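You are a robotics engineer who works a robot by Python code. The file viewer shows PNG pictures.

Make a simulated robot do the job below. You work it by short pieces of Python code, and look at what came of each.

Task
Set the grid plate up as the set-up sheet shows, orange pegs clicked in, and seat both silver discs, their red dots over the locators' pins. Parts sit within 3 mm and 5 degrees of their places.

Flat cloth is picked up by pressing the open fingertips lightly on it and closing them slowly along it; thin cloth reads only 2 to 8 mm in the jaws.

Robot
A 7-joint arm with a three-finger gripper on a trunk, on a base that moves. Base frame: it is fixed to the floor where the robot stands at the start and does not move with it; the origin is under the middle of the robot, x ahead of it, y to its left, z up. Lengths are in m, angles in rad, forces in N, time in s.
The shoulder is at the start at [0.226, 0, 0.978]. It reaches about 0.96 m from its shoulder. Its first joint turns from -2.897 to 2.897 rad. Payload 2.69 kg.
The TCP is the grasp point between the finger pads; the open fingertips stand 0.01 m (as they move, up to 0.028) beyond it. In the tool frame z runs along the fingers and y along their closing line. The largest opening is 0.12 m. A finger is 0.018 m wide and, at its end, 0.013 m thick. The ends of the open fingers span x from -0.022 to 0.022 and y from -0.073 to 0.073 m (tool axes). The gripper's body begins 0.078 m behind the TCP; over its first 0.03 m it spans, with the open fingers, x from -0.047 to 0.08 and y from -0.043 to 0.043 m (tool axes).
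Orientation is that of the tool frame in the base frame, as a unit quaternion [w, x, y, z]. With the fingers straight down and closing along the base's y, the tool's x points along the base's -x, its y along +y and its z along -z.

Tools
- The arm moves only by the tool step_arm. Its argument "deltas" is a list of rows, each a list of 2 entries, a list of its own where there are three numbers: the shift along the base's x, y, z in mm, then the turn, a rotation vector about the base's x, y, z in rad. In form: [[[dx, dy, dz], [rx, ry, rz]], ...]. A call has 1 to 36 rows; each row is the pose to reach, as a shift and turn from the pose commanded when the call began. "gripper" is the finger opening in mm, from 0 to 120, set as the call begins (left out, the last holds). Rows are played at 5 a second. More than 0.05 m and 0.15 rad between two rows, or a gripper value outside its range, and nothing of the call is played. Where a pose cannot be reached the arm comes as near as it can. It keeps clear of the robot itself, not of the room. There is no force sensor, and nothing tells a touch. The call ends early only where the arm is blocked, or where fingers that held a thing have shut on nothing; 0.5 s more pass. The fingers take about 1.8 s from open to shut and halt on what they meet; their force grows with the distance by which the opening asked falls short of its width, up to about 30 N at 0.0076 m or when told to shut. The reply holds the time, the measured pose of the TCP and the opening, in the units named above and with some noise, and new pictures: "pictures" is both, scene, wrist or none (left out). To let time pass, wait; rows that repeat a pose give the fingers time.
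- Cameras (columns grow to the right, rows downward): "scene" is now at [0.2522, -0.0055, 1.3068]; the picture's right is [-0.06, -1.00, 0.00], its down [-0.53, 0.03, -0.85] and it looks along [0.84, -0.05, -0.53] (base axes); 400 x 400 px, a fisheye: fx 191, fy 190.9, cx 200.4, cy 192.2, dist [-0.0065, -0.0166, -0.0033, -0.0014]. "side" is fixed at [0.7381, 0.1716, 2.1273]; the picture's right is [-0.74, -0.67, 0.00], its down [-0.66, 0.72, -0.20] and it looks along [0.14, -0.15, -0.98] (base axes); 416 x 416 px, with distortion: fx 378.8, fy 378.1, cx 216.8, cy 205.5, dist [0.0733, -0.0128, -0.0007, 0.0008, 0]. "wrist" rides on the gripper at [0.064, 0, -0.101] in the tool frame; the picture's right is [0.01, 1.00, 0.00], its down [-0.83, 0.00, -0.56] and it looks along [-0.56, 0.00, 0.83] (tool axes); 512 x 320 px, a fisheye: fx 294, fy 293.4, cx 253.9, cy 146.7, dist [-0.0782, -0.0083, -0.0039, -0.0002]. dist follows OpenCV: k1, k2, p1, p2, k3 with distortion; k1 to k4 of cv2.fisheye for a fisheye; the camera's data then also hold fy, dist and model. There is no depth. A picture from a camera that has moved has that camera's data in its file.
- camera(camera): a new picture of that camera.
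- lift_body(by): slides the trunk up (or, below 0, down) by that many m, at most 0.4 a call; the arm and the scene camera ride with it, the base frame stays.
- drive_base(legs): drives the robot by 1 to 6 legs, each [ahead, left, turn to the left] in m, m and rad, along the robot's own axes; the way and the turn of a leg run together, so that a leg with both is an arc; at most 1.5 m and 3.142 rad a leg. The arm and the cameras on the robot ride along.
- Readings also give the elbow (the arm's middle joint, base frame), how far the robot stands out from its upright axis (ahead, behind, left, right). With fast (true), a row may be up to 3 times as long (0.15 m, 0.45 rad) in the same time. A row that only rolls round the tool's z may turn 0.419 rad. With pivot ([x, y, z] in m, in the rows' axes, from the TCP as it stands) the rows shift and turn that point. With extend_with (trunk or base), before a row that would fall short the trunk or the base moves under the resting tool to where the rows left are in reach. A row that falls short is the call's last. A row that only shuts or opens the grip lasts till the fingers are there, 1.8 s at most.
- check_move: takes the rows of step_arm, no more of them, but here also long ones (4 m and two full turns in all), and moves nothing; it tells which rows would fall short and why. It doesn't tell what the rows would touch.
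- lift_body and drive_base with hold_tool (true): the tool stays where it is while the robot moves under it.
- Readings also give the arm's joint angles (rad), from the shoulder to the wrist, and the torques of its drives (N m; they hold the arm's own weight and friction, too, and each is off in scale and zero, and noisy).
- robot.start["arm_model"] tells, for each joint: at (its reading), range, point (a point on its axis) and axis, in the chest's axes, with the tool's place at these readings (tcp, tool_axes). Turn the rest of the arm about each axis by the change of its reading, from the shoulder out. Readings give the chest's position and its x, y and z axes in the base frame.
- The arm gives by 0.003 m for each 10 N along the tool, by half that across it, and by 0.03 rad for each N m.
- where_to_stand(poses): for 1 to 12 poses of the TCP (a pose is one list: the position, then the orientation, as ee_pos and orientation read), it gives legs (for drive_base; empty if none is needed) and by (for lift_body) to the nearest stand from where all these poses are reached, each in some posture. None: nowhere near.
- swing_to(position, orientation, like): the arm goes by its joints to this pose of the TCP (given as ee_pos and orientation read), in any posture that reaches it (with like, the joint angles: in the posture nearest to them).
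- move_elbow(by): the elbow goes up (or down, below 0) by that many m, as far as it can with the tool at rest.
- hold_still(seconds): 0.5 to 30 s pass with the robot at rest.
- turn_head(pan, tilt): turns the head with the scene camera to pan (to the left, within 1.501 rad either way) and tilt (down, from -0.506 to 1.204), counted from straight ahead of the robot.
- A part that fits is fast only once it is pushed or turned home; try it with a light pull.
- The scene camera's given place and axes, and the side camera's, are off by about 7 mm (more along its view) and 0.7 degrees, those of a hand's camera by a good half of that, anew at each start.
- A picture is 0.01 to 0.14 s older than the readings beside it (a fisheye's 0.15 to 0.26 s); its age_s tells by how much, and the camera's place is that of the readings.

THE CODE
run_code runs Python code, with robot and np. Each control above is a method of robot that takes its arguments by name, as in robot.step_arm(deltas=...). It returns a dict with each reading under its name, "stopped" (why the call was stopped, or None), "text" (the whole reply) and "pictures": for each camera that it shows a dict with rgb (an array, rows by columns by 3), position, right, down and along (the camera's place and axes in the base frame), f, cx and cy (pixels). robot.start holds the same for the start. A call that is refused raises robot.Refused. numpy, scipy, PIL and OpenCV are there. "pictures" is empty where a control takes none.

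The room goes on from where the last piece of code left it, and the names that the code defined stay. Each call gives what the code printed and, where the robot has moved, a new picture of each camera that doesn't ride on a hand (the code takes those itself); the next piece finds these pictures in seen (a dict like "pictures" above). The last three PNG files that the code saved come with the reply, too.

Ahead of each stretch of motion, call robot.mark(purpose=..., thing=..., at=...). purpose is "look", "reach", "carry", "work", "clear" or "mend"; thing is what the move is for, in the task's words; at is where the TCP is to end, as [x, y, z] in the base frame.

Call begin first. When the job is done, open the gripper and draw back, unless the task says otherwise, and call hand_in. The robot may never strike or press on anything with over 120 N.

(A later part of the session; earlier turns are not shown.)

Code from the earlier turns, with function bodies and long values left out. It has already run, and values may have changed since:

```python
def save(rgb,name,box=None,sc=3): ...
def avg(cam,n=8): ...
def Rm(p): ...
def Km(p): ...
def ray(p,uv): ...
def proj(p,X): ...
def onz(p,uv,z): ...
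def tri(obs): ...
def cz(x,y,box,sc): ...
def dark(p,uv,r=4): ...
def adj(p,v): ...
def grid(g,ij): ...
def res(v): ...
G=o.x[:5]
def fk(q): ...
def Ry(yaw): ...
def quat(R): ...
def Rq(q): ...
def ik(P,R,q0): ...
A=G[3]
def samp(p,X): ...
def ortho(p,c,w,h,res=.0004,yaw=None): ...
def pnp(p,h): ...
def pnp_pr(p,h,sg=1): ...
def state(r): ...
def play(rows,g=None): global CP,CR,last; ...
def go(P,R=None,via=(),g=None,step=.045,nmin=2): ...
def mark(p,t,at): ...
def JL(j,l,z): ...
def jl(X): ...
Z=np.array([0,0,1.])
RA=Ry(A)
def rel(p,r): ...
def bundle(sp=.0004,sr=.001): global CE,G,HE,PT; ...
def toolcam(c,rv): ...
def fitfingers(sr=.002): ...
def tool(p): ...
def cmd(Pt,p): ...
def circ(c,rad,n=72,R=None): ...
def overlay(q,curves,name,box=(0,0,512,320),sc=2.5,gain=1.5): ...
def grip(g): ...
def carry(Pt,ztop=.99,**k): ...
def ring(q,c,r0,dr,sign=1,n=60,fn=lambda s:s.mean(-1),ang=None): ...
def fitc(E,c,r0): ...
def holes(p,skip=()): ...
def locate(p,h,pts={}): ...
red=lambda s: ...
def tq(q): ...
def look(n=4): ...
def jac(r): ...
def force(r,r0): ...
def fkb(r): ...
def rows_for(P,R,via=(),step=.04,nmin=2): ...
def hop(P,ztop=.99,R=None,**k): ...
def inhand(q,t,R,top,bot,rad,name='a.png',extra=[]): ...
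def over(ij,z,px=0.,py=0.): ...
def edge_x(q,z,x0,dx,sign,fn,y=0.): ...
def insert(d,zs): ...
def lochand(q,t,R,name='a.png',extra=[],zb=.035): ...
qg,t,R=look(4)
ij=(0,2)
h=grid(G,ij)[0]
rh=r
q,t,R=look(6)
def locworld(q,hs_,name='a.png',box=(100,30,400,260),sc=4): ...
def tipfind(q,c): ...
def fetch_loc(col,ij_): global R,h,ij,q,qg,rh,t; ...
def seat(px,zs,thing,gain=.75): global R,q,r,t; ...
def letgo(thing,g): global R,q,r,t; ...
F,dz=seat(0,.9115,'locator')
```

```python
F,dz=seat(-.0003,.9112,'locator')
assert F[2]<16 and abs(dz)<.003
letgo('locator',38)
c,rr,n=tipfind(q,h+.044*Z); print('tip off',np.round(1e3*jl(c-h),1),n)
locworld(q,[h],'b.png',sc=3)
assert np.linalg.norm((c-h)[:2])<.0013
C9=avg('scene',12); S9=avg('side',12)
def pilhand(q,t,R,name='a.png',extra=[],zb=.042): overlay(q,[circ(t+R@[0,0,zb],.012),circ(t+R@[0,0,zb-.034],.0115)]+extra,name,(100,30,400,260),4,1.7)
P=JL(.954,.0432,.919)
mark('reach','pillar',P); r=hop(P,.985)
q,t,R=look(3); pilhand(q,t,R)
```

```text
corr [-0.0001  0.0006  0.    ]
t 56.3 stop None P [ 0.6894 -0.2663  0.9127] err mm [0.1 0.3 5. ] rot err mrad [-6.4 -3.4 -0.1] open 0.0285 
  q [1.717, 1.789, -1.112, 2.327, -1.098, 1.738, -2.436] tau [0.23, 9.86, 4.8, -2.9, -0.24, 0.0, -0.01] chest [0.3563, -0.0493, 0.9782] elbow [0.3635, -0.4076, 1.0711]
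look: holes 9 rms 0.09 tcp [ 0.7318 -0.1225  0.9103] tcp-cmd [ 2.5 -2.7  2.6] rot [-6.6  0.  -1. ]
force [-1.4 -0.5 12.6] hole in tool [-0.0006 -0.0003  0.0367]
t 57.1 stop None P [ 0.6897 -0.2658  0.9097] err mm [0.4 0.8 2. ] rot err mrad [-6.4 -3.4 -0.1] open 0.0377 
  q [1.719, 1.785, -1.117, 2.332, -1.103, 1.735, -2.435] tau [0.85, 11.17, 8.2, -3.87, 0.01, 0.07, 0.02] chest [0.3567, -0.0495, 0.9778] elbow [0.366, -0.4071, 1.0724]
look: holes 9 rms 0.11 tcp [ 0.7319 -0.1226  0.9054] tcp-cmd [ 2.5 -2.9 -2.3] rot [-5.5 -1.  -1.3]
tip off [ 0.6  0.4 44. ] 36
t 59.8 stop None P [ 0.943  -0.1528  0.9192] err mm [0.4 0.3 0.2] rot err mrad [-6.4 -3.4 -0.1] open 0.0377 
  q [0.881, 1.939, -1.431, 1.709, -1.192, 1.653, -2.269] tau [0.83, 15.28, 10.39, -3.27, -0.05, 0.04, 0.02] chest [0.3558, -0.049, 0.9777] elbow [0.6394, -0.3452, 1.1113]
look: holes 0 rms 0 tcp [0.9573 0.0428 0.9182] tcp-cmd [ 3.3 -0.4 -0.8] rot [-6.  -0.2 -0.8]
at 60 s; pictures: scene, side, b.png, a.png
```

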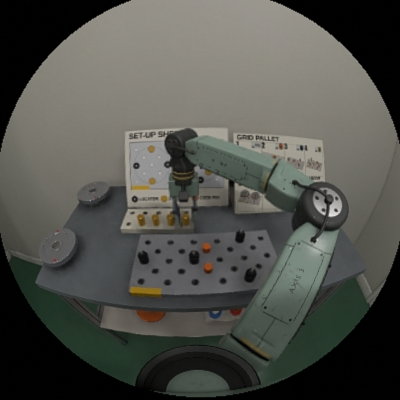

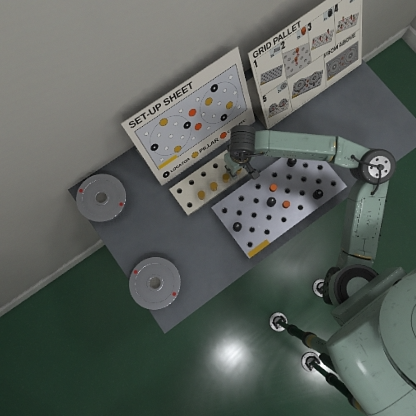

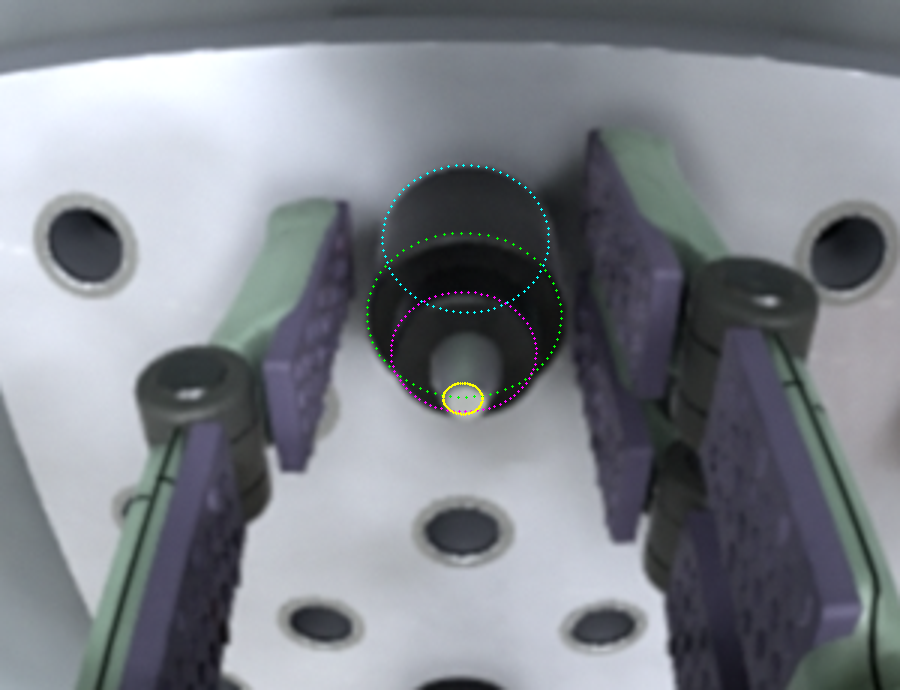

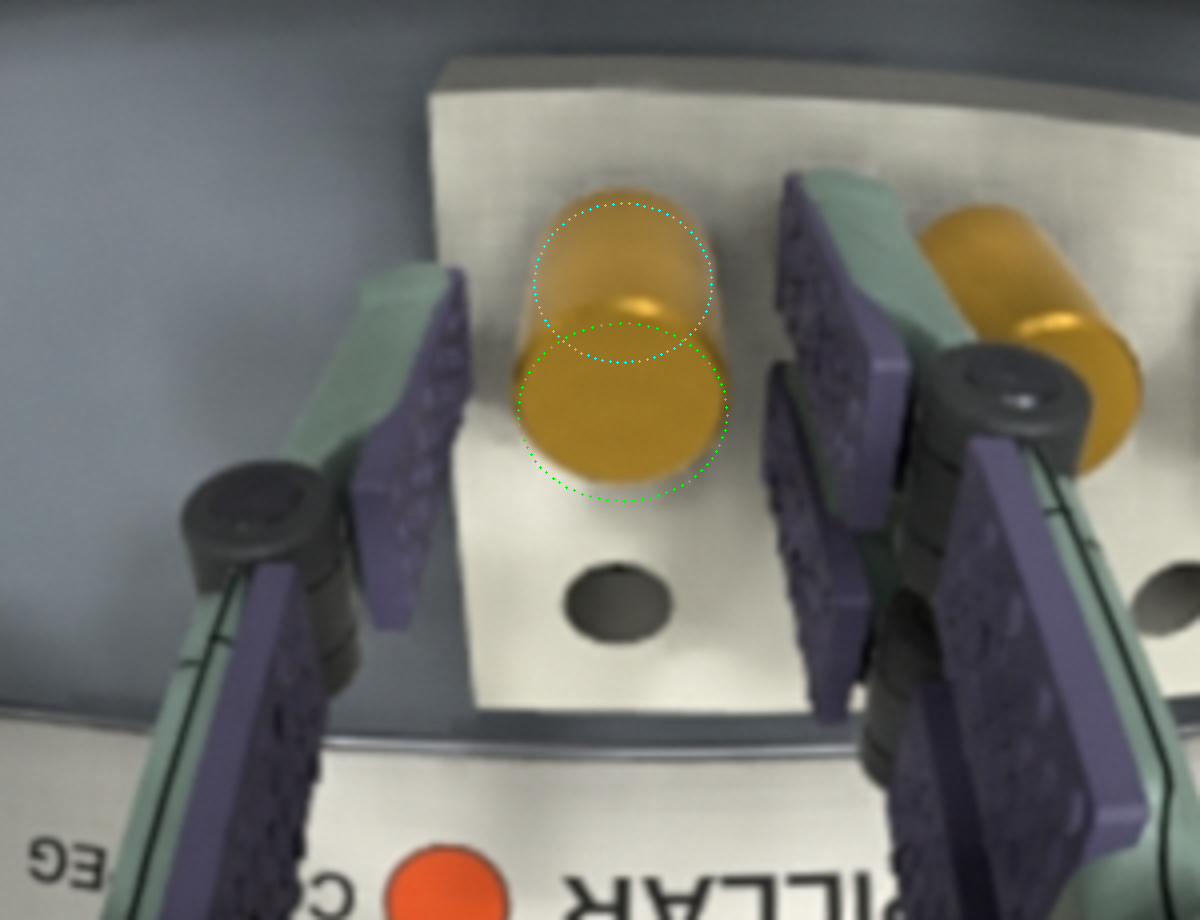

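```python
yel=lambda s:(s[...,0]-s[...,2])
def pilx(q,zb=.042): 
    a=edge_x(q,zb,.012,.006,-1,yel)-.0122; b=edge_x(q,zb-.034,-.0115,.006,1,yel)+.0115; print('pillar x bottom/top',round(a,4),round(b,4)); return a,b
def carry_pil(ij_,Rt=None):
    global ij,h,q,t,R,rh,qg,rg_
    rg_=grip(14); assert .021<rg_['opening']<.027
    qg,t,R=look(3); pilhand(qg,t,R,'b.png'); pilx(qg)
    ij=ij_; h=grid(G,ij)[0]
    mark('carry','pillar',over(ij,.919))
    rh=hop(over(ij,.945),1.005,RA if Rt is None else Rt)
    q,t,R=look(5); print('hole in tool',np.round(R.T@(h-t),4)); pilx(q)
    pilhand(q,t,R,extra=[circ(h,.0112)])
OFFP=JL(.0015,-.0033,-.0025)
carry_pil((9,1),Ry(A-.4))
```

```text
t 60.8 stop None P [ 0.943  -0.1524  0.9193] err mm [0.4 0.7 0.3] rot err mrad [-6.4 -3.4 -0.1] open 0.0239 
  q [0.881, 1.939, -1.431, 1.709, -1.192, 1.651, -2.267] tau [0.67, 15.67, 9.7, -3.49, -0.02, 0.22, 0.01] chest [0.3557, -0.0489, 0.9777] elbow [0.643, -0.3474, 1.1115]
look: holes 0 rms 0 tcp [0.9573 0.0433 0.9184] tcp-cmd [ 3.3  0.1 -0.6] rot [-5.9 -0.9 -0.9]
pillar x bottom/top 0.0005 0.0007
t 63.5 stop None P [ 0.7185 -0.3088  0.9456] err mm [ 0.2 -0.1  0.6] rot err mrad [-3.2  3.1 -1.2] open 0.0239 
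  q [1.672, 1.85, -1.127, 2.128, -1.094, 1.778, -2.168] tau [0.9, 12.79, 9.14, -4.21, -0.07, 0.04, 0.02] chest [0.3558, -0.0489, 0.9773] elbow [0.3816, -0.4034, 1.0922]
look: holes 8 rms 0.17 tcp [ 0.7704 -0.1581  0.9446] tcp-cmd [ 4.1 -3.  -0.4] rot [  -5.4    2.3 -397.5]
hole in tool [ 0.0023 -0.0008  0.071 ]
pillar x bottom/top 0.0005 0.0007
at 64 s; pictures: scene, side, b.png, a.png
```

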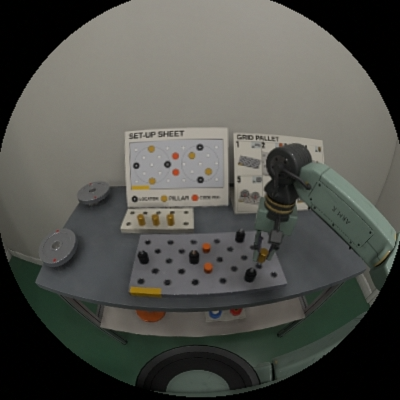

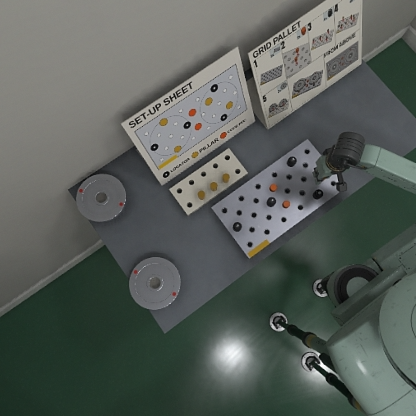

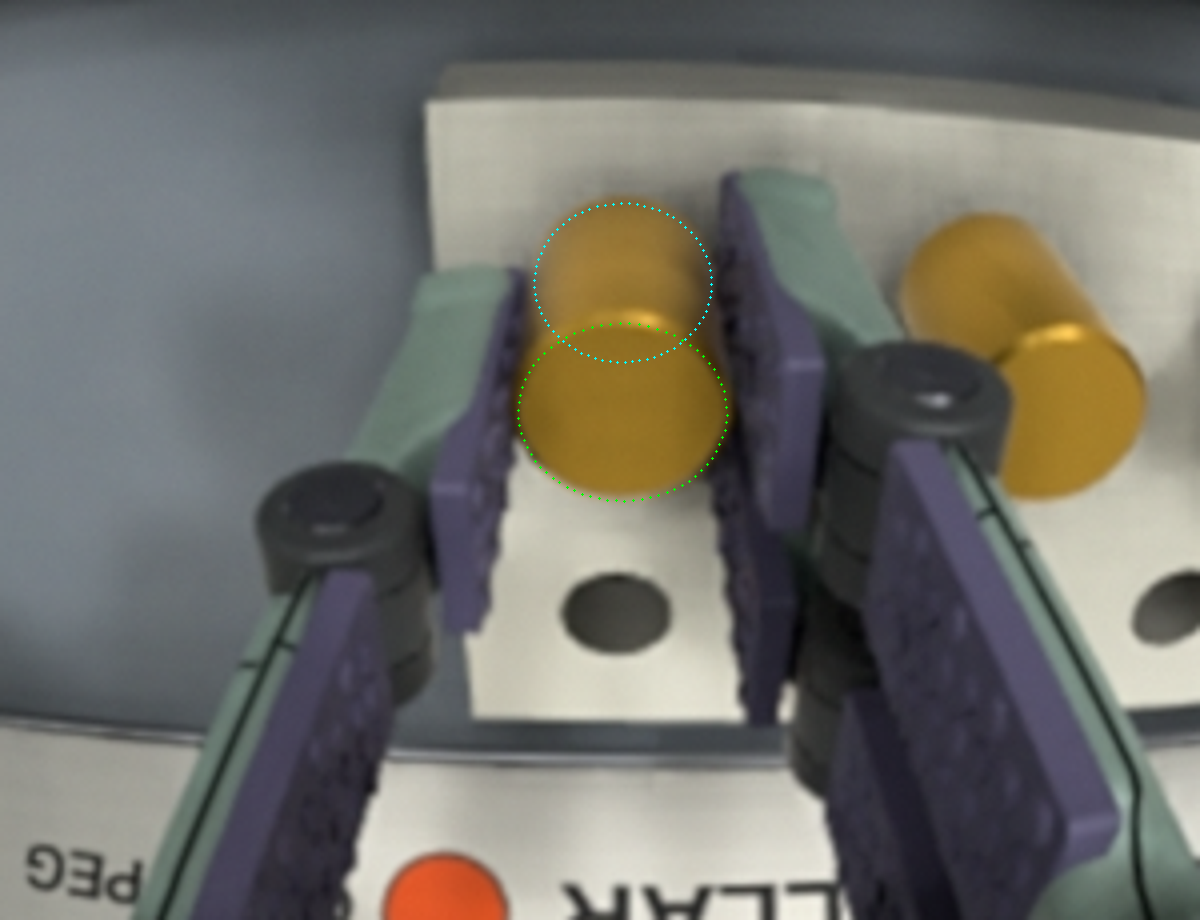

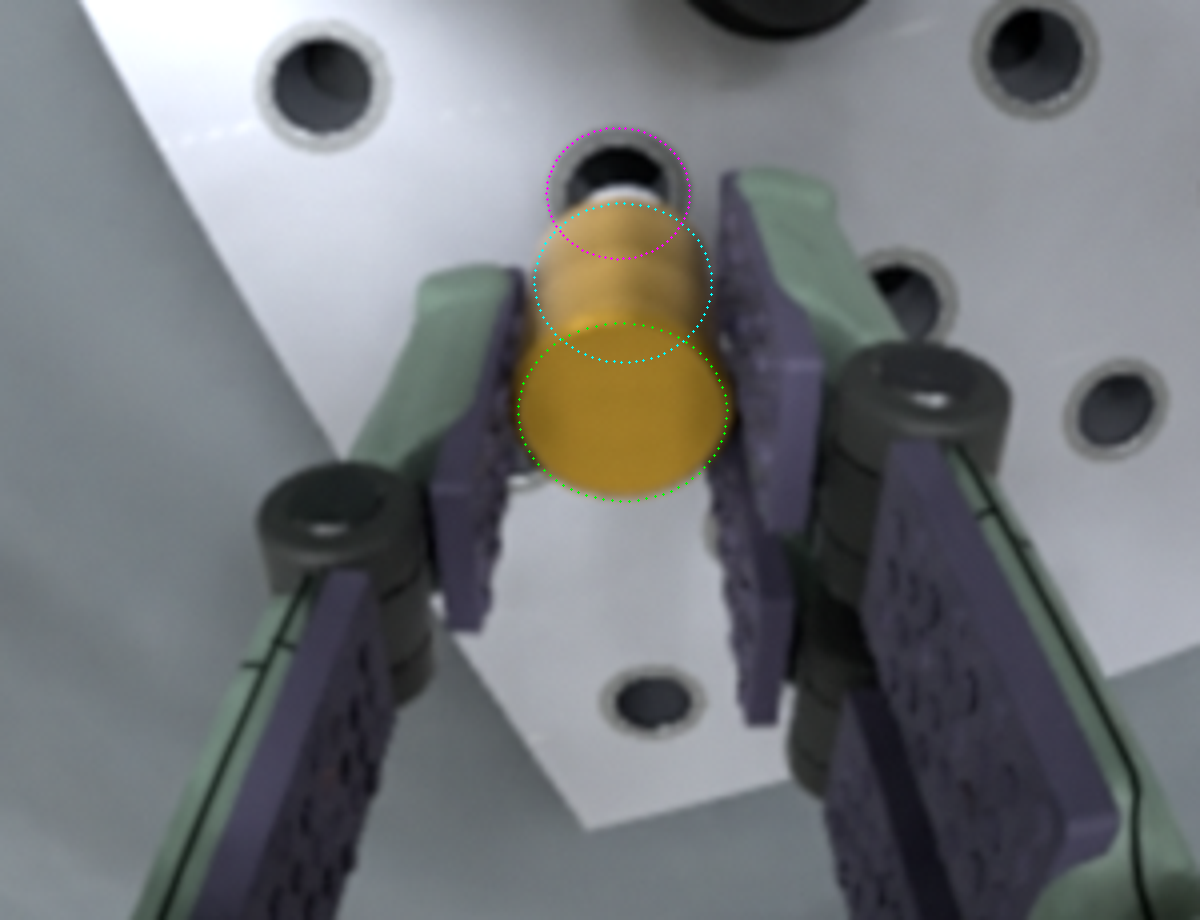

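```python
def pilcheck(q,h,name='a.png'):
    t,R=tq(q); yaw=np.arctan2(-R[1,0],-R[0,0])
    E,s=ring(q,h+.034*Z,.0117,.003,-1,fn=yel,ang=yaw+np.linspace(-1.6,1.6,50)); c,rr,n=fitc(E,h+.034*Z,.0117); print('pillar top off',np.round(1e3*jl(c-h),1),round(rr,4),n)
    overlay(q,[circ(h,.0122),circ(h+.034*Z,.0117)],name,(100,30,400,260),3,1.7); return np.linalg.norm((c-h)[:2])
F,dz=seat(.0006,.9188,'pillar',.9)
if F[2]<16 and abs(dz)<.003: letgo('pillar',35)
pilcheck(q,h)
```

```text
corr [-0.0017 -0.0002  0.    ]
t 64.8 stop None P [ 0.7187 -0.3088  0.9197] err mm [ 2.1 -0.2  4.4] rot err mrad [-5.7  1.8 -1.2] open 0.0239 
  q [1.686, 1.827, -1.182, 2.175, -1.138, 1.733, -2.162] tau [0.37, 10.57, 6.16, -2.38, 0.07, -0.09, -0.01] chest [0.3554, -0.0487, 0.9774] elbow [0.3777, -0.4055, 1.0813]
look: holes 8 rms 0.09 tcp [ 0.7687 -0.1582  0.9157] tcp-cmd [ 4.1 -2.9  0.4] rot [  -6.1    2.  -402.1]
force [-0.8 -1.4 10.8] hole in tool [ 0.0007 -0.0002  0.0421]
t 65.6 stop None P [ 0.7171 -0.309   0.9146] err mm [ 0.5 -0.4 -0.7] rot err mrad [-3.2  3.1 -1.2] open 0.0349 
  q [1.688, 1.824, -1.187, 2.182, -1.145, 1.73, -2.159] tau [0.47, 11.73, 8.71, -3.84, 0.03, 0.12, -0.01] chest [0.3563, -0.0495, 0.9784] elbow [0.3781, -0.4063, 1.0819]
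look: holes 9 rms 0.11 tcp [ 0.7685 -0.1579  0.9118] tcp-cmd [ 3.8 -2.6 -3.5] rot [  -6.4    1.9 -402.5]
pillar top off [ 0.1  0.3 34. ] 0.0118 50
at 66 s; pictures: scene, side, a.png
```

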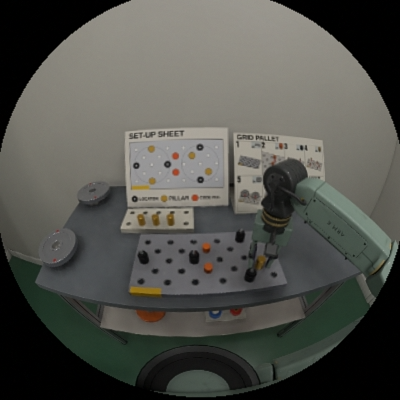

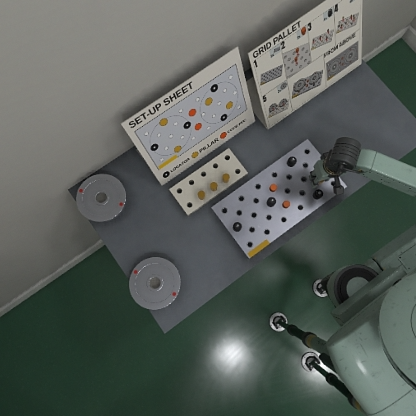

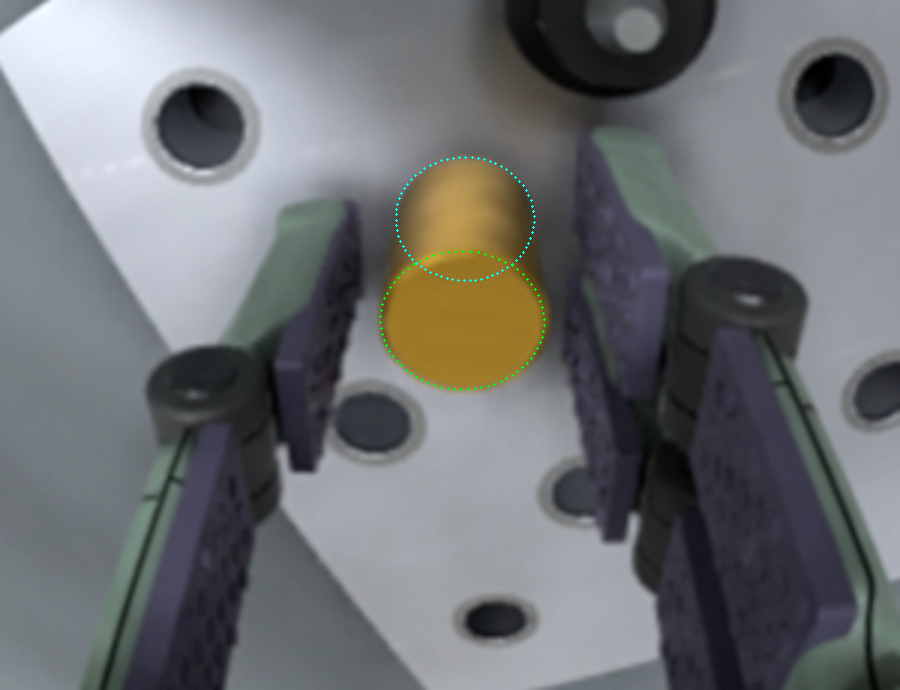

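```python
def reach_pil(l):
    global q,t,R,r
    P=JL(.9538,l,.919)
    mark('reach','pillar',P); r=hop(P,.985,RA)
    q,t,R=look(2); c=t+R@[0,0,.009]
    E,s=ring(q,c,.0117,.005,-1,fn=yel,ang=A+np.linspace(-1.6,1.6,50)); cc,rr,n=fitc(E,c,.0117); e=R.T@(cc-t); print('top in tool',np.round(e,4),n); assert n>30 and np.linalg.norm(e[:2])<.004
reach_pil(.0932)
OFFP=JL(.0033,-.0018,-.0025)
carry_pil((7,3))
```

```text
t 68.5 stop None P [ 0.9537 -0.1034  0.9201] err mm [1.  0.7 1.1] rot err mrad [-2.4 -3.8  1.9] open 0.0349 
  q [0.764, 1.911, -1.41, 1.686, -1.215, 1.682, -2.168] tau [-0.11, 15.36, 9.57, -3.75, -0.05, 0.0, 0.02] chest [0.3562, -0.0494, 0.9782] elbow [0.6763, -0.3294, 1.1021]
look: holes 0 rms 0 tcp [0.9584 0.0943 0.9203] tcp-cmd [4.6 1.1 1.3] rot [-1.3 -0.1  0.3]
top in tool [ 0.0021 -0.0009  0.009 ] 50
t 69.5 stop None P [ 0.9538 -0.1033  0.92  ] err mm [1.1 0.8 1. ] rot err mrad [-2.4 -3.8  1.9] open 0.0239 
  q [0.764, 1.911, -1.41, 1.686, -1.216, 1.682, -2.168] tau [0.59, 15.99, 9.79, -3.31, 0.08, 0.01, -0.05] chest [0.3562, -0.0495, 0.9782] elbow [0.6763, -0.3294, 1.1021]
look: holes 0 rms 0 tcp [0.9585 0.0944 0.9202] tcp-cmd [4.7 1.2 1.2] rot [-1.9 -0.3 -0.1]
pillar x bottom/top 0.0013 0.0018
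t 72.1 stop None P [ 0.7989 -0.2551  0.9463] err mm [-1.  -0.1  1.3] rot err mrad [-2.4 -3.8  1.9] open 0.0239 
  q [1.384, 1.88, -1.192, 2.028, -1.124, 1.752, -2.393] tau [0.65, 12.32, 9.47, -4.07, -0.06, 0.04, 0.05] chest [0.3562, -0.0494, 0.9786] elbow [0.4823, -0.4066, 1.0987]
look: holes 13 rms 0.06 tcp [ 0.8384 -0.0887  0.9421] tcp-cmd [ 3.2 -2.8 -2.9] rot [-3.7 -0.  -0.9]
hole in tool [-0.      0.0013  0.0685]
pillar x bottom/top 0.0013 0.0018
at 72 s; pictures: scene, side, b.png, a.png
```

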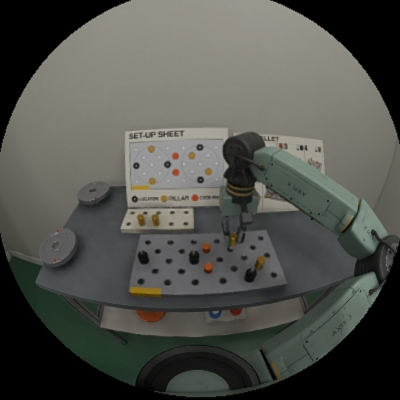

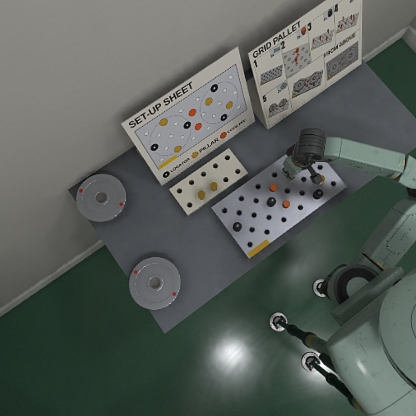

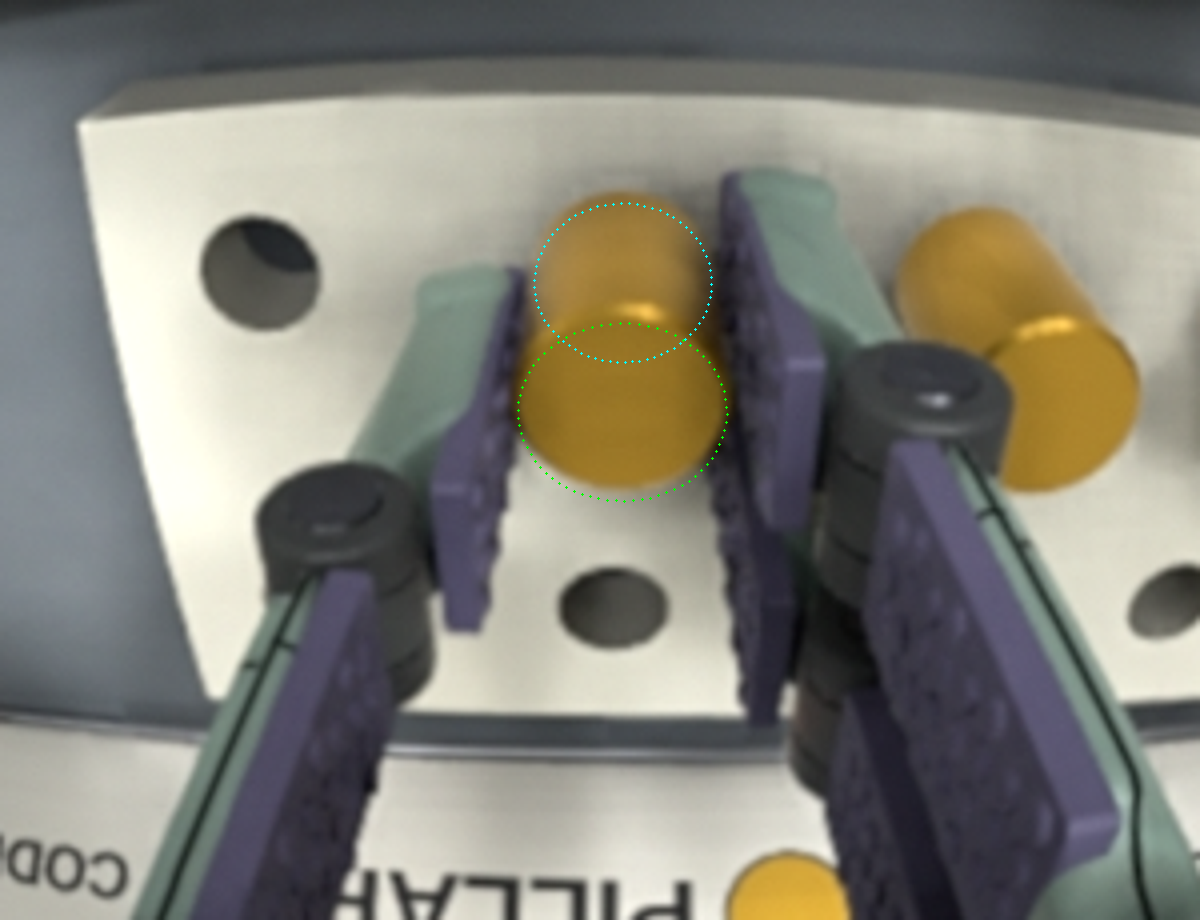

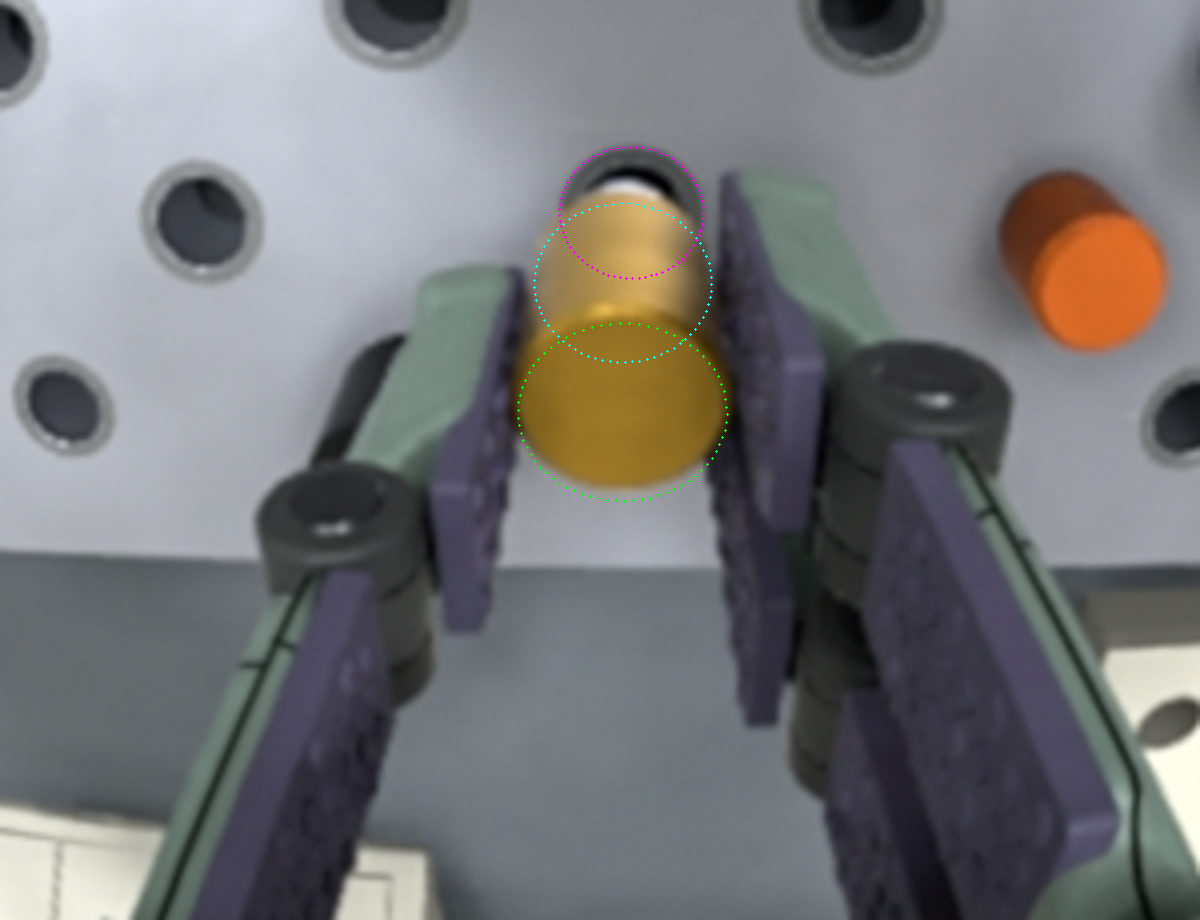

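```python
F,dz=seat(.001,.9195,'pillar',.9)
assert F[2]<16 and abs(dz)<.003
letgo('pillar',35)
assert pilcheck(q,h,'c.png')<.0012
reach_pil(.1428)
OFFP=JL(.0021,-.0008,-.0025)
carry_pil((2,0))
```

```text
corr [0.0009 0.0011 0.    ]
t 73.3 stop None P [ 0.8008 -0.2535  0.9196] err mm [-0.3  0.7  3.6] rot err mrad [-4.6 -5.6 -0.1] open 0.0239 
  q [1.384, 1.847, -1.234, 2.065, -1.171, 1.717, -2.379] tau [-0.15, 11.19, 6.49, -2.62, 0.34, 0.31, -0.06] chest [0.3561, -0.0494, 0.9789] elbow [0.4835, -0.413, 1.0864]
look: holes 10 rms 0.06 tcp [ 0.8395 -0.0871  0.9181] tcp-cmd [ 3.3 -2.3  2.1] rot [-4.1 -5.1 -0.9]
force [ 0.6 -1.6  8.2] hole in tool [ 0.0012 -0.0004  0.0445]
t 74.1 stop None P [ 0.8    -0.2527  0.9169] err mm [-1.1  1.5  0.9] rot err mrad [-2.   0.2 -0.1] open 0.0349 
  q [1.381, 1.845, -1.241, 2.063, -1.169, 1.721, -2.379] tau [0.25, 13.24, 9.03, -4.06, 0.03, 0.12, -0.05] chest [0.3563, -0.0494, 0.9786] elbow [0.4818, -0.4138, 1.0862]
look: holes 10 rms 0.07 tcp [ 0.8389 -0.0869  0.914 ] tcp-cmd [ 2.8 -2.1 -2. ] rot [-0.8  3.9 -1.5]
pillar top off [ 0.1  0.4 34. ] 0.0116 50
t 76.7 stop None P [ 0.9623 -0.0557  0.918 ] err mm [-0.5 -0.2 -1. ] rot err mrad [-2.   0.2 -0.1] open 0.0349 
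  q [0.653, 1.929, -1.436, 1.653, -1.201, 1.67, -2.096] tau [1.03, 15.5, 9.87, -3.18, -0.11, 0.0, 0.06] chest [0.3562, -0.0494, 0.9781] elbow [0.7, -0.2972, 1.1109]
look: holes 0 rms 0 tcp [0.9565 0.1427 0.9185] tcp-cmd [ 2.7 -0.1 -0.5] rot [-1.   4.5  0.2]
top in tool [-0.0008  0.0004  0.009 ] 50
t 77.7 stop None P [ 0.9623 -0.0557  0.9176] err mm [-0.5 -0.2 -1.4] rot err mrad [-2.   0.2 -0.1] open 0.0235 
  q [0.653, 1.929, -1.436, 1.653, -1.201, 1.67, -2.094] tau [0.2, 16.6, 9.68, -3.57, 0.0, 0.1, -0.01] chest [0.3562, -0.0494, 0.9781] elbow [0.7, -0.2972, 1.1109]
look: holes 0 rms 0 tcp [0.9565 0.1426 0.9182] tcp-cmd [ 2.7 -0.2 -0.8] rot [-1.4  4.7 -0.1]
pillar x bottom/top -0.0008 -0.0005
t 80.3 stop None P [ 0.733  -0.0605  0.9455] err mm [-0.2  1.1  0.5] rot err mrad [-2.   0.2 -0.1] open 0.0235 
  q [1.075, 1.901, -1.014, 2.34, -0.944, 1.707, -1.733] tau [0.12, 9.92, 7.36, -5.97, 0.01, 0.05, -0.02] chest [0.3561, -0.0482, 0.978] elbow [0.5842, -0.3815, 1.1108]
look: holes 9 rms 0.08 tcp [0.7322 0.0896 0.9438] tcp-cmd [ 1.9 -0.3 -1.2] rot [-0.4  4.3 -0.3]
hole in tool [-0.0004 -0.0004  0.0702]
pillar x bottom/top -0.0008 -0.0004
at 80 s; pictures: scene, side, c.png, b.png, a.png
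```

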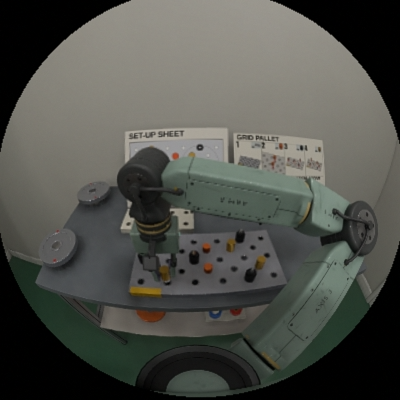

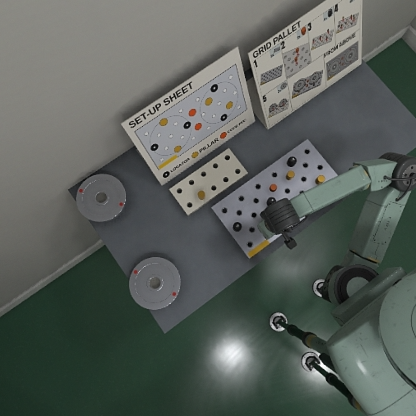

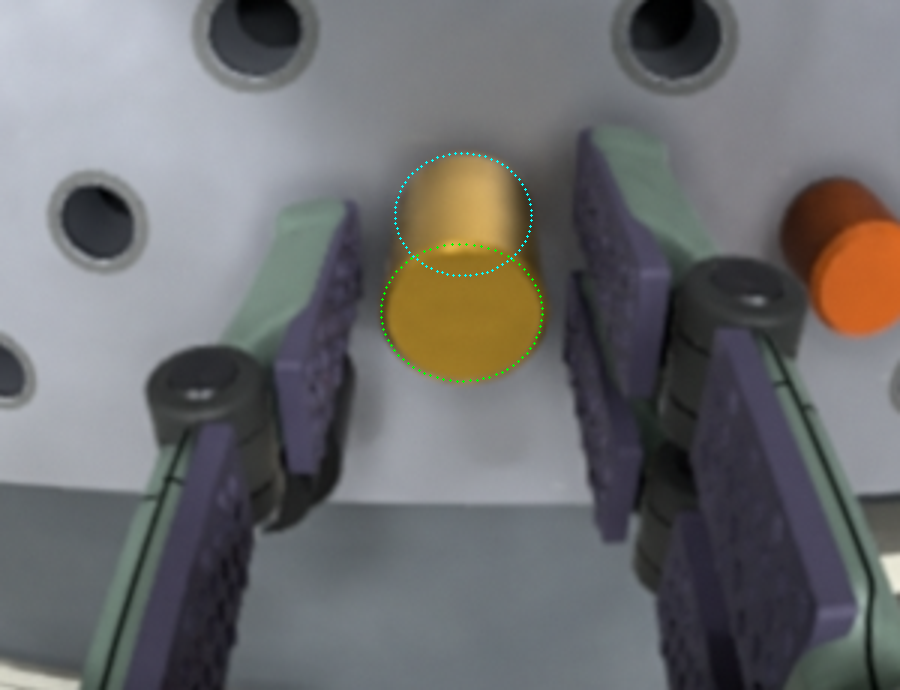

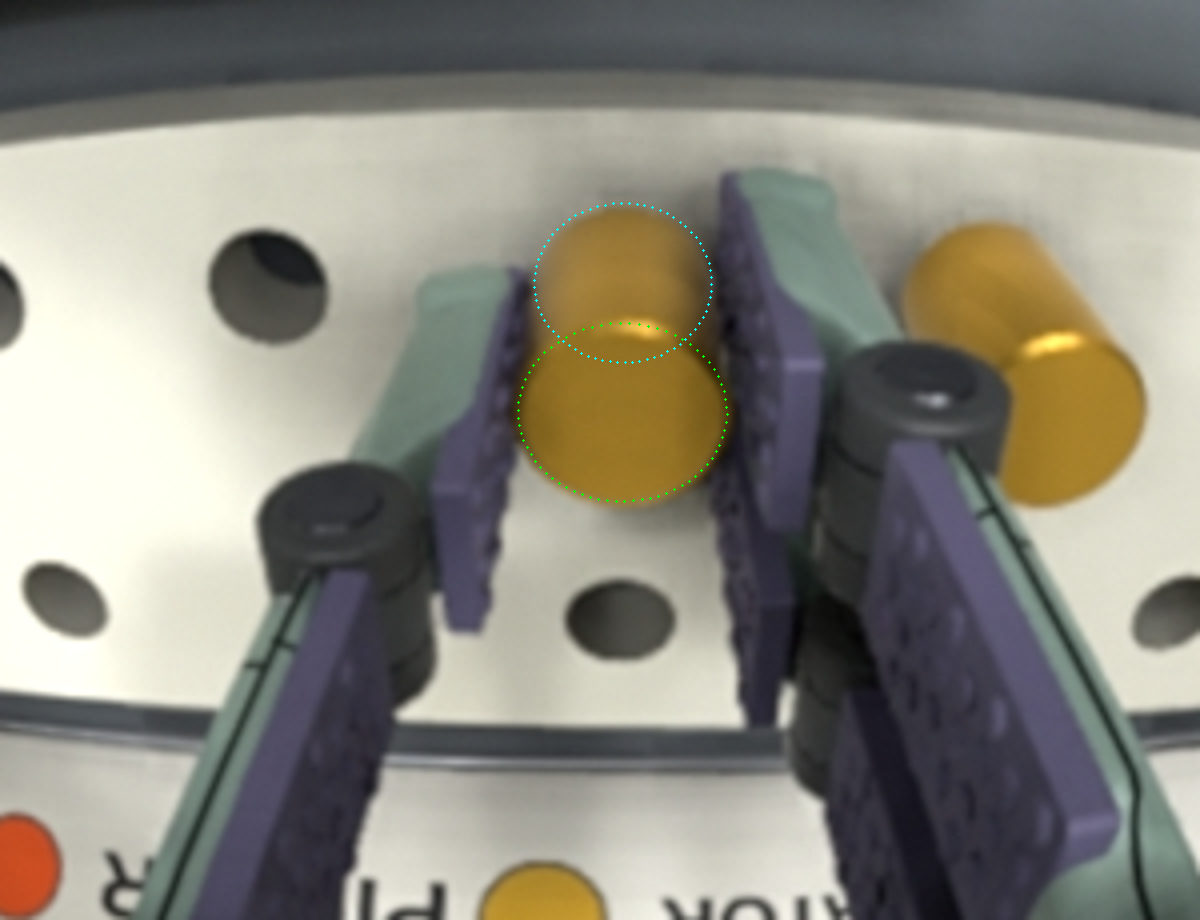

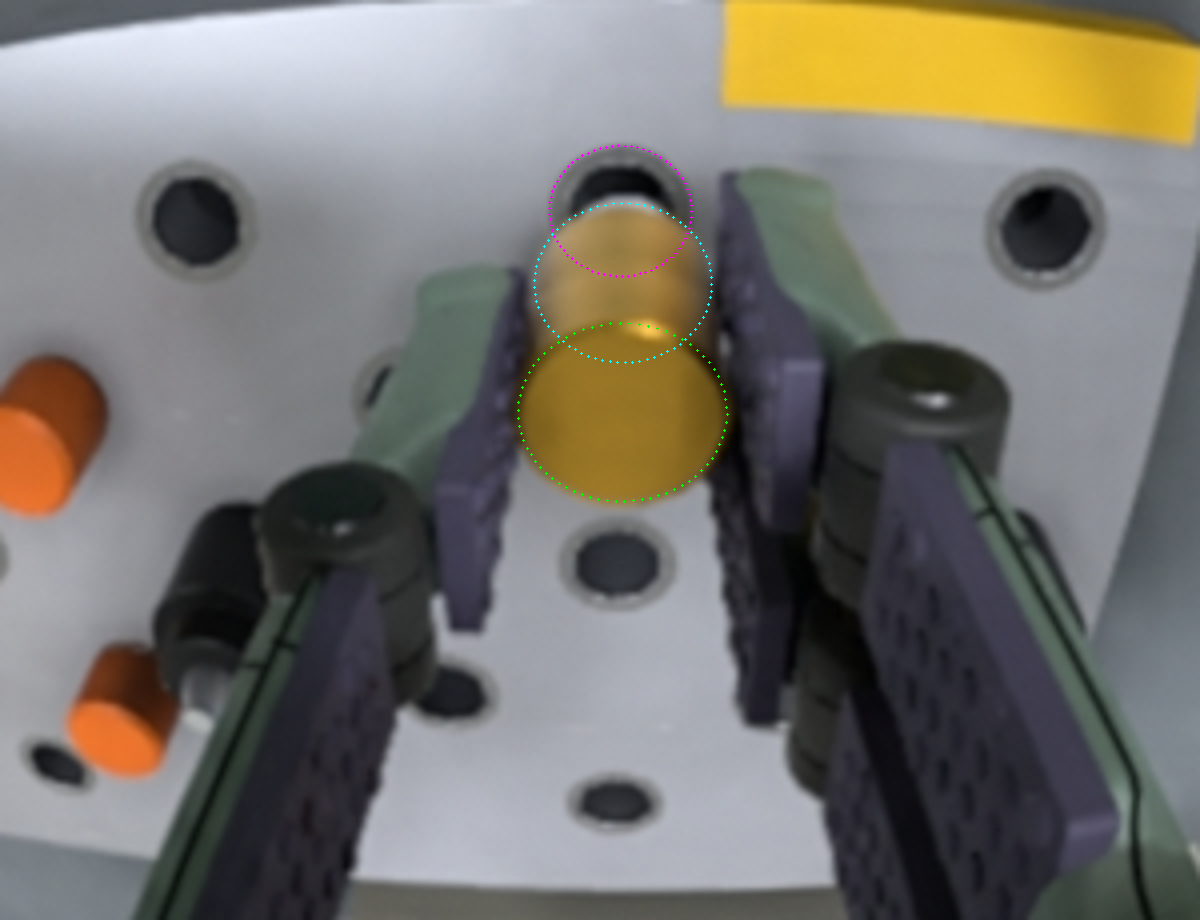

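```python
F,dz=seat(-.0005,.918,'pillar',.8)
assert F[2]<16 and abs(dz)<.003
letgo('pillar',35)
assert pilcheck(q,h,'c.png')<.0012
reach_pil(.1932)
OFFP=JL(.0033,.0002,-.0025)
carry_pil((2,4))
```

```text
corr [-0.0001 -0.0004  0.    ]
t 81.6 stop None P [ 0.7337 -0.0612  0.9195] err mm [0.7 0.7 5. ] rot err mrad [ 0.  -0.  -0.1] open 0.0235 
  q [1.077, 1.868, -1.073, 2.388, -1.004, 1.67, -1.721] tau [0.49, 10.22, 5.54, -3.68, -0.24, -0.06, 0.03] chest [0.3556, -0.0483, 0.9783] elbow [0.5795, -0.3814, 1.0987]
look: holes 9 rms 0.12 tcp [0.7325 0.0892 0.9162] tcp-cmd [ 2.4 -0.3  1.7] rot [ 0.3  4.2 -1.9]
force [1.4 0.8 7.2] hole in tool [-0.     -0.0001  0.0426]
t 82.2 stop None P [ 0.7331 -0.0606  0.915 ] err mm [0.1 1.3 0.5] rot err mrad [ 2.2  1.8 -0.1] open 0.0348 
  q [1.079, 1.864, -1.08, 2.395, -1.012, 1.665, -1.719] tau [0.42, 10.67, 7.17, -4.93, 0.05, 0.19, 0.01] chest [0.3559, -0.0482, 0.978] elbow [0.5798, -0.386, 1.0992]
look: holes 10 rms 0.07 tcp [0.7326 0.0893 0.9117] tcp-cmd [ 2.5 -0.2 -2.8] rot [ 2.3  3.  -1.3]
pillar top off [ 0.8  0.1 34. ] 0.0117 50
t 84.9 stop None P [ 0.9741 -0.0047  0.919 ] err mm [0.9 1.5 0. ] rot err mrad [ 0.  -0.  -0.1] open 0.0348 
  q [0.525, 1.915, -1.443, 1.599, -1.222, 1.682, -2.023] tau [0.01, 16.41, 9.83, -3.55, -0.07, 0.04, 0.04] chest [0.356, -0.0493, 0.9779] elbow [0.7263, -0.2658, 1.1046]
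look: holes 0 rms 0 tcp [0.9568 0.1946 0.9186] tcp-cmd [ 3.   1.4 -0.4] rot [ 0.7  2.3 -1.2]
top in tool [-0.0007 -0.0009  0.009 ] 50
t 85.6 stop None P [ 0.9741 -0.0047  0.9189] err mm [ 0.9  1.5 -0.1] rot err mrad [ 0.  -0.  -0.1] open 0.0237 
  q [0.525, 1.915, -1.443, 1.599, -1.222, 1.682, -2.021] tau [0.34, 16.82, 10.03, -3.34, 0.05, 0.07, -0.02] chest [0.356, -0.0494, 0.9779] elbow [0.7263, -0.2658, 1.1046]
look: holes 0 rms 0 tcp [0.9568 0.1945 0.9185] tcp-cmd [ 3.   1.3 -0.5] rot [ 0.1  2.4 -1.3]
pillar x bottom/top -0.0008 -0.0005
t 88.5 stop None P [ 0.8698 -0.0901  0.947 ] err mm [-0.4  1.1  2. ] rot err mrad [ 0.  -0.  -0.1] open 0.0237 
  q [0.908, 1.916, -1.243, 1.944, -1.124, 1.73, -2.005] tau [0.13, 13.35, 9.46, -4.22, -0.04, 0.06, -0.06] chest [0.3561, -0.0493, 0.9779] elbow [0.6356, -0.3543, 1.1123]
look: holes 6 rms 0.08 tcp [0.8739 0.0892 0.9437] tcp-cmd [ 3.4  0.3 -1.3] rot [ 1.4  2.3 -2.1]
hole in tool [-0.0001 -0.0001  0.0701]
pillar x bottom/top -0.0009 -0.0005
at 88 s; pictures: scene, side, c.png, b.png, a.png
```

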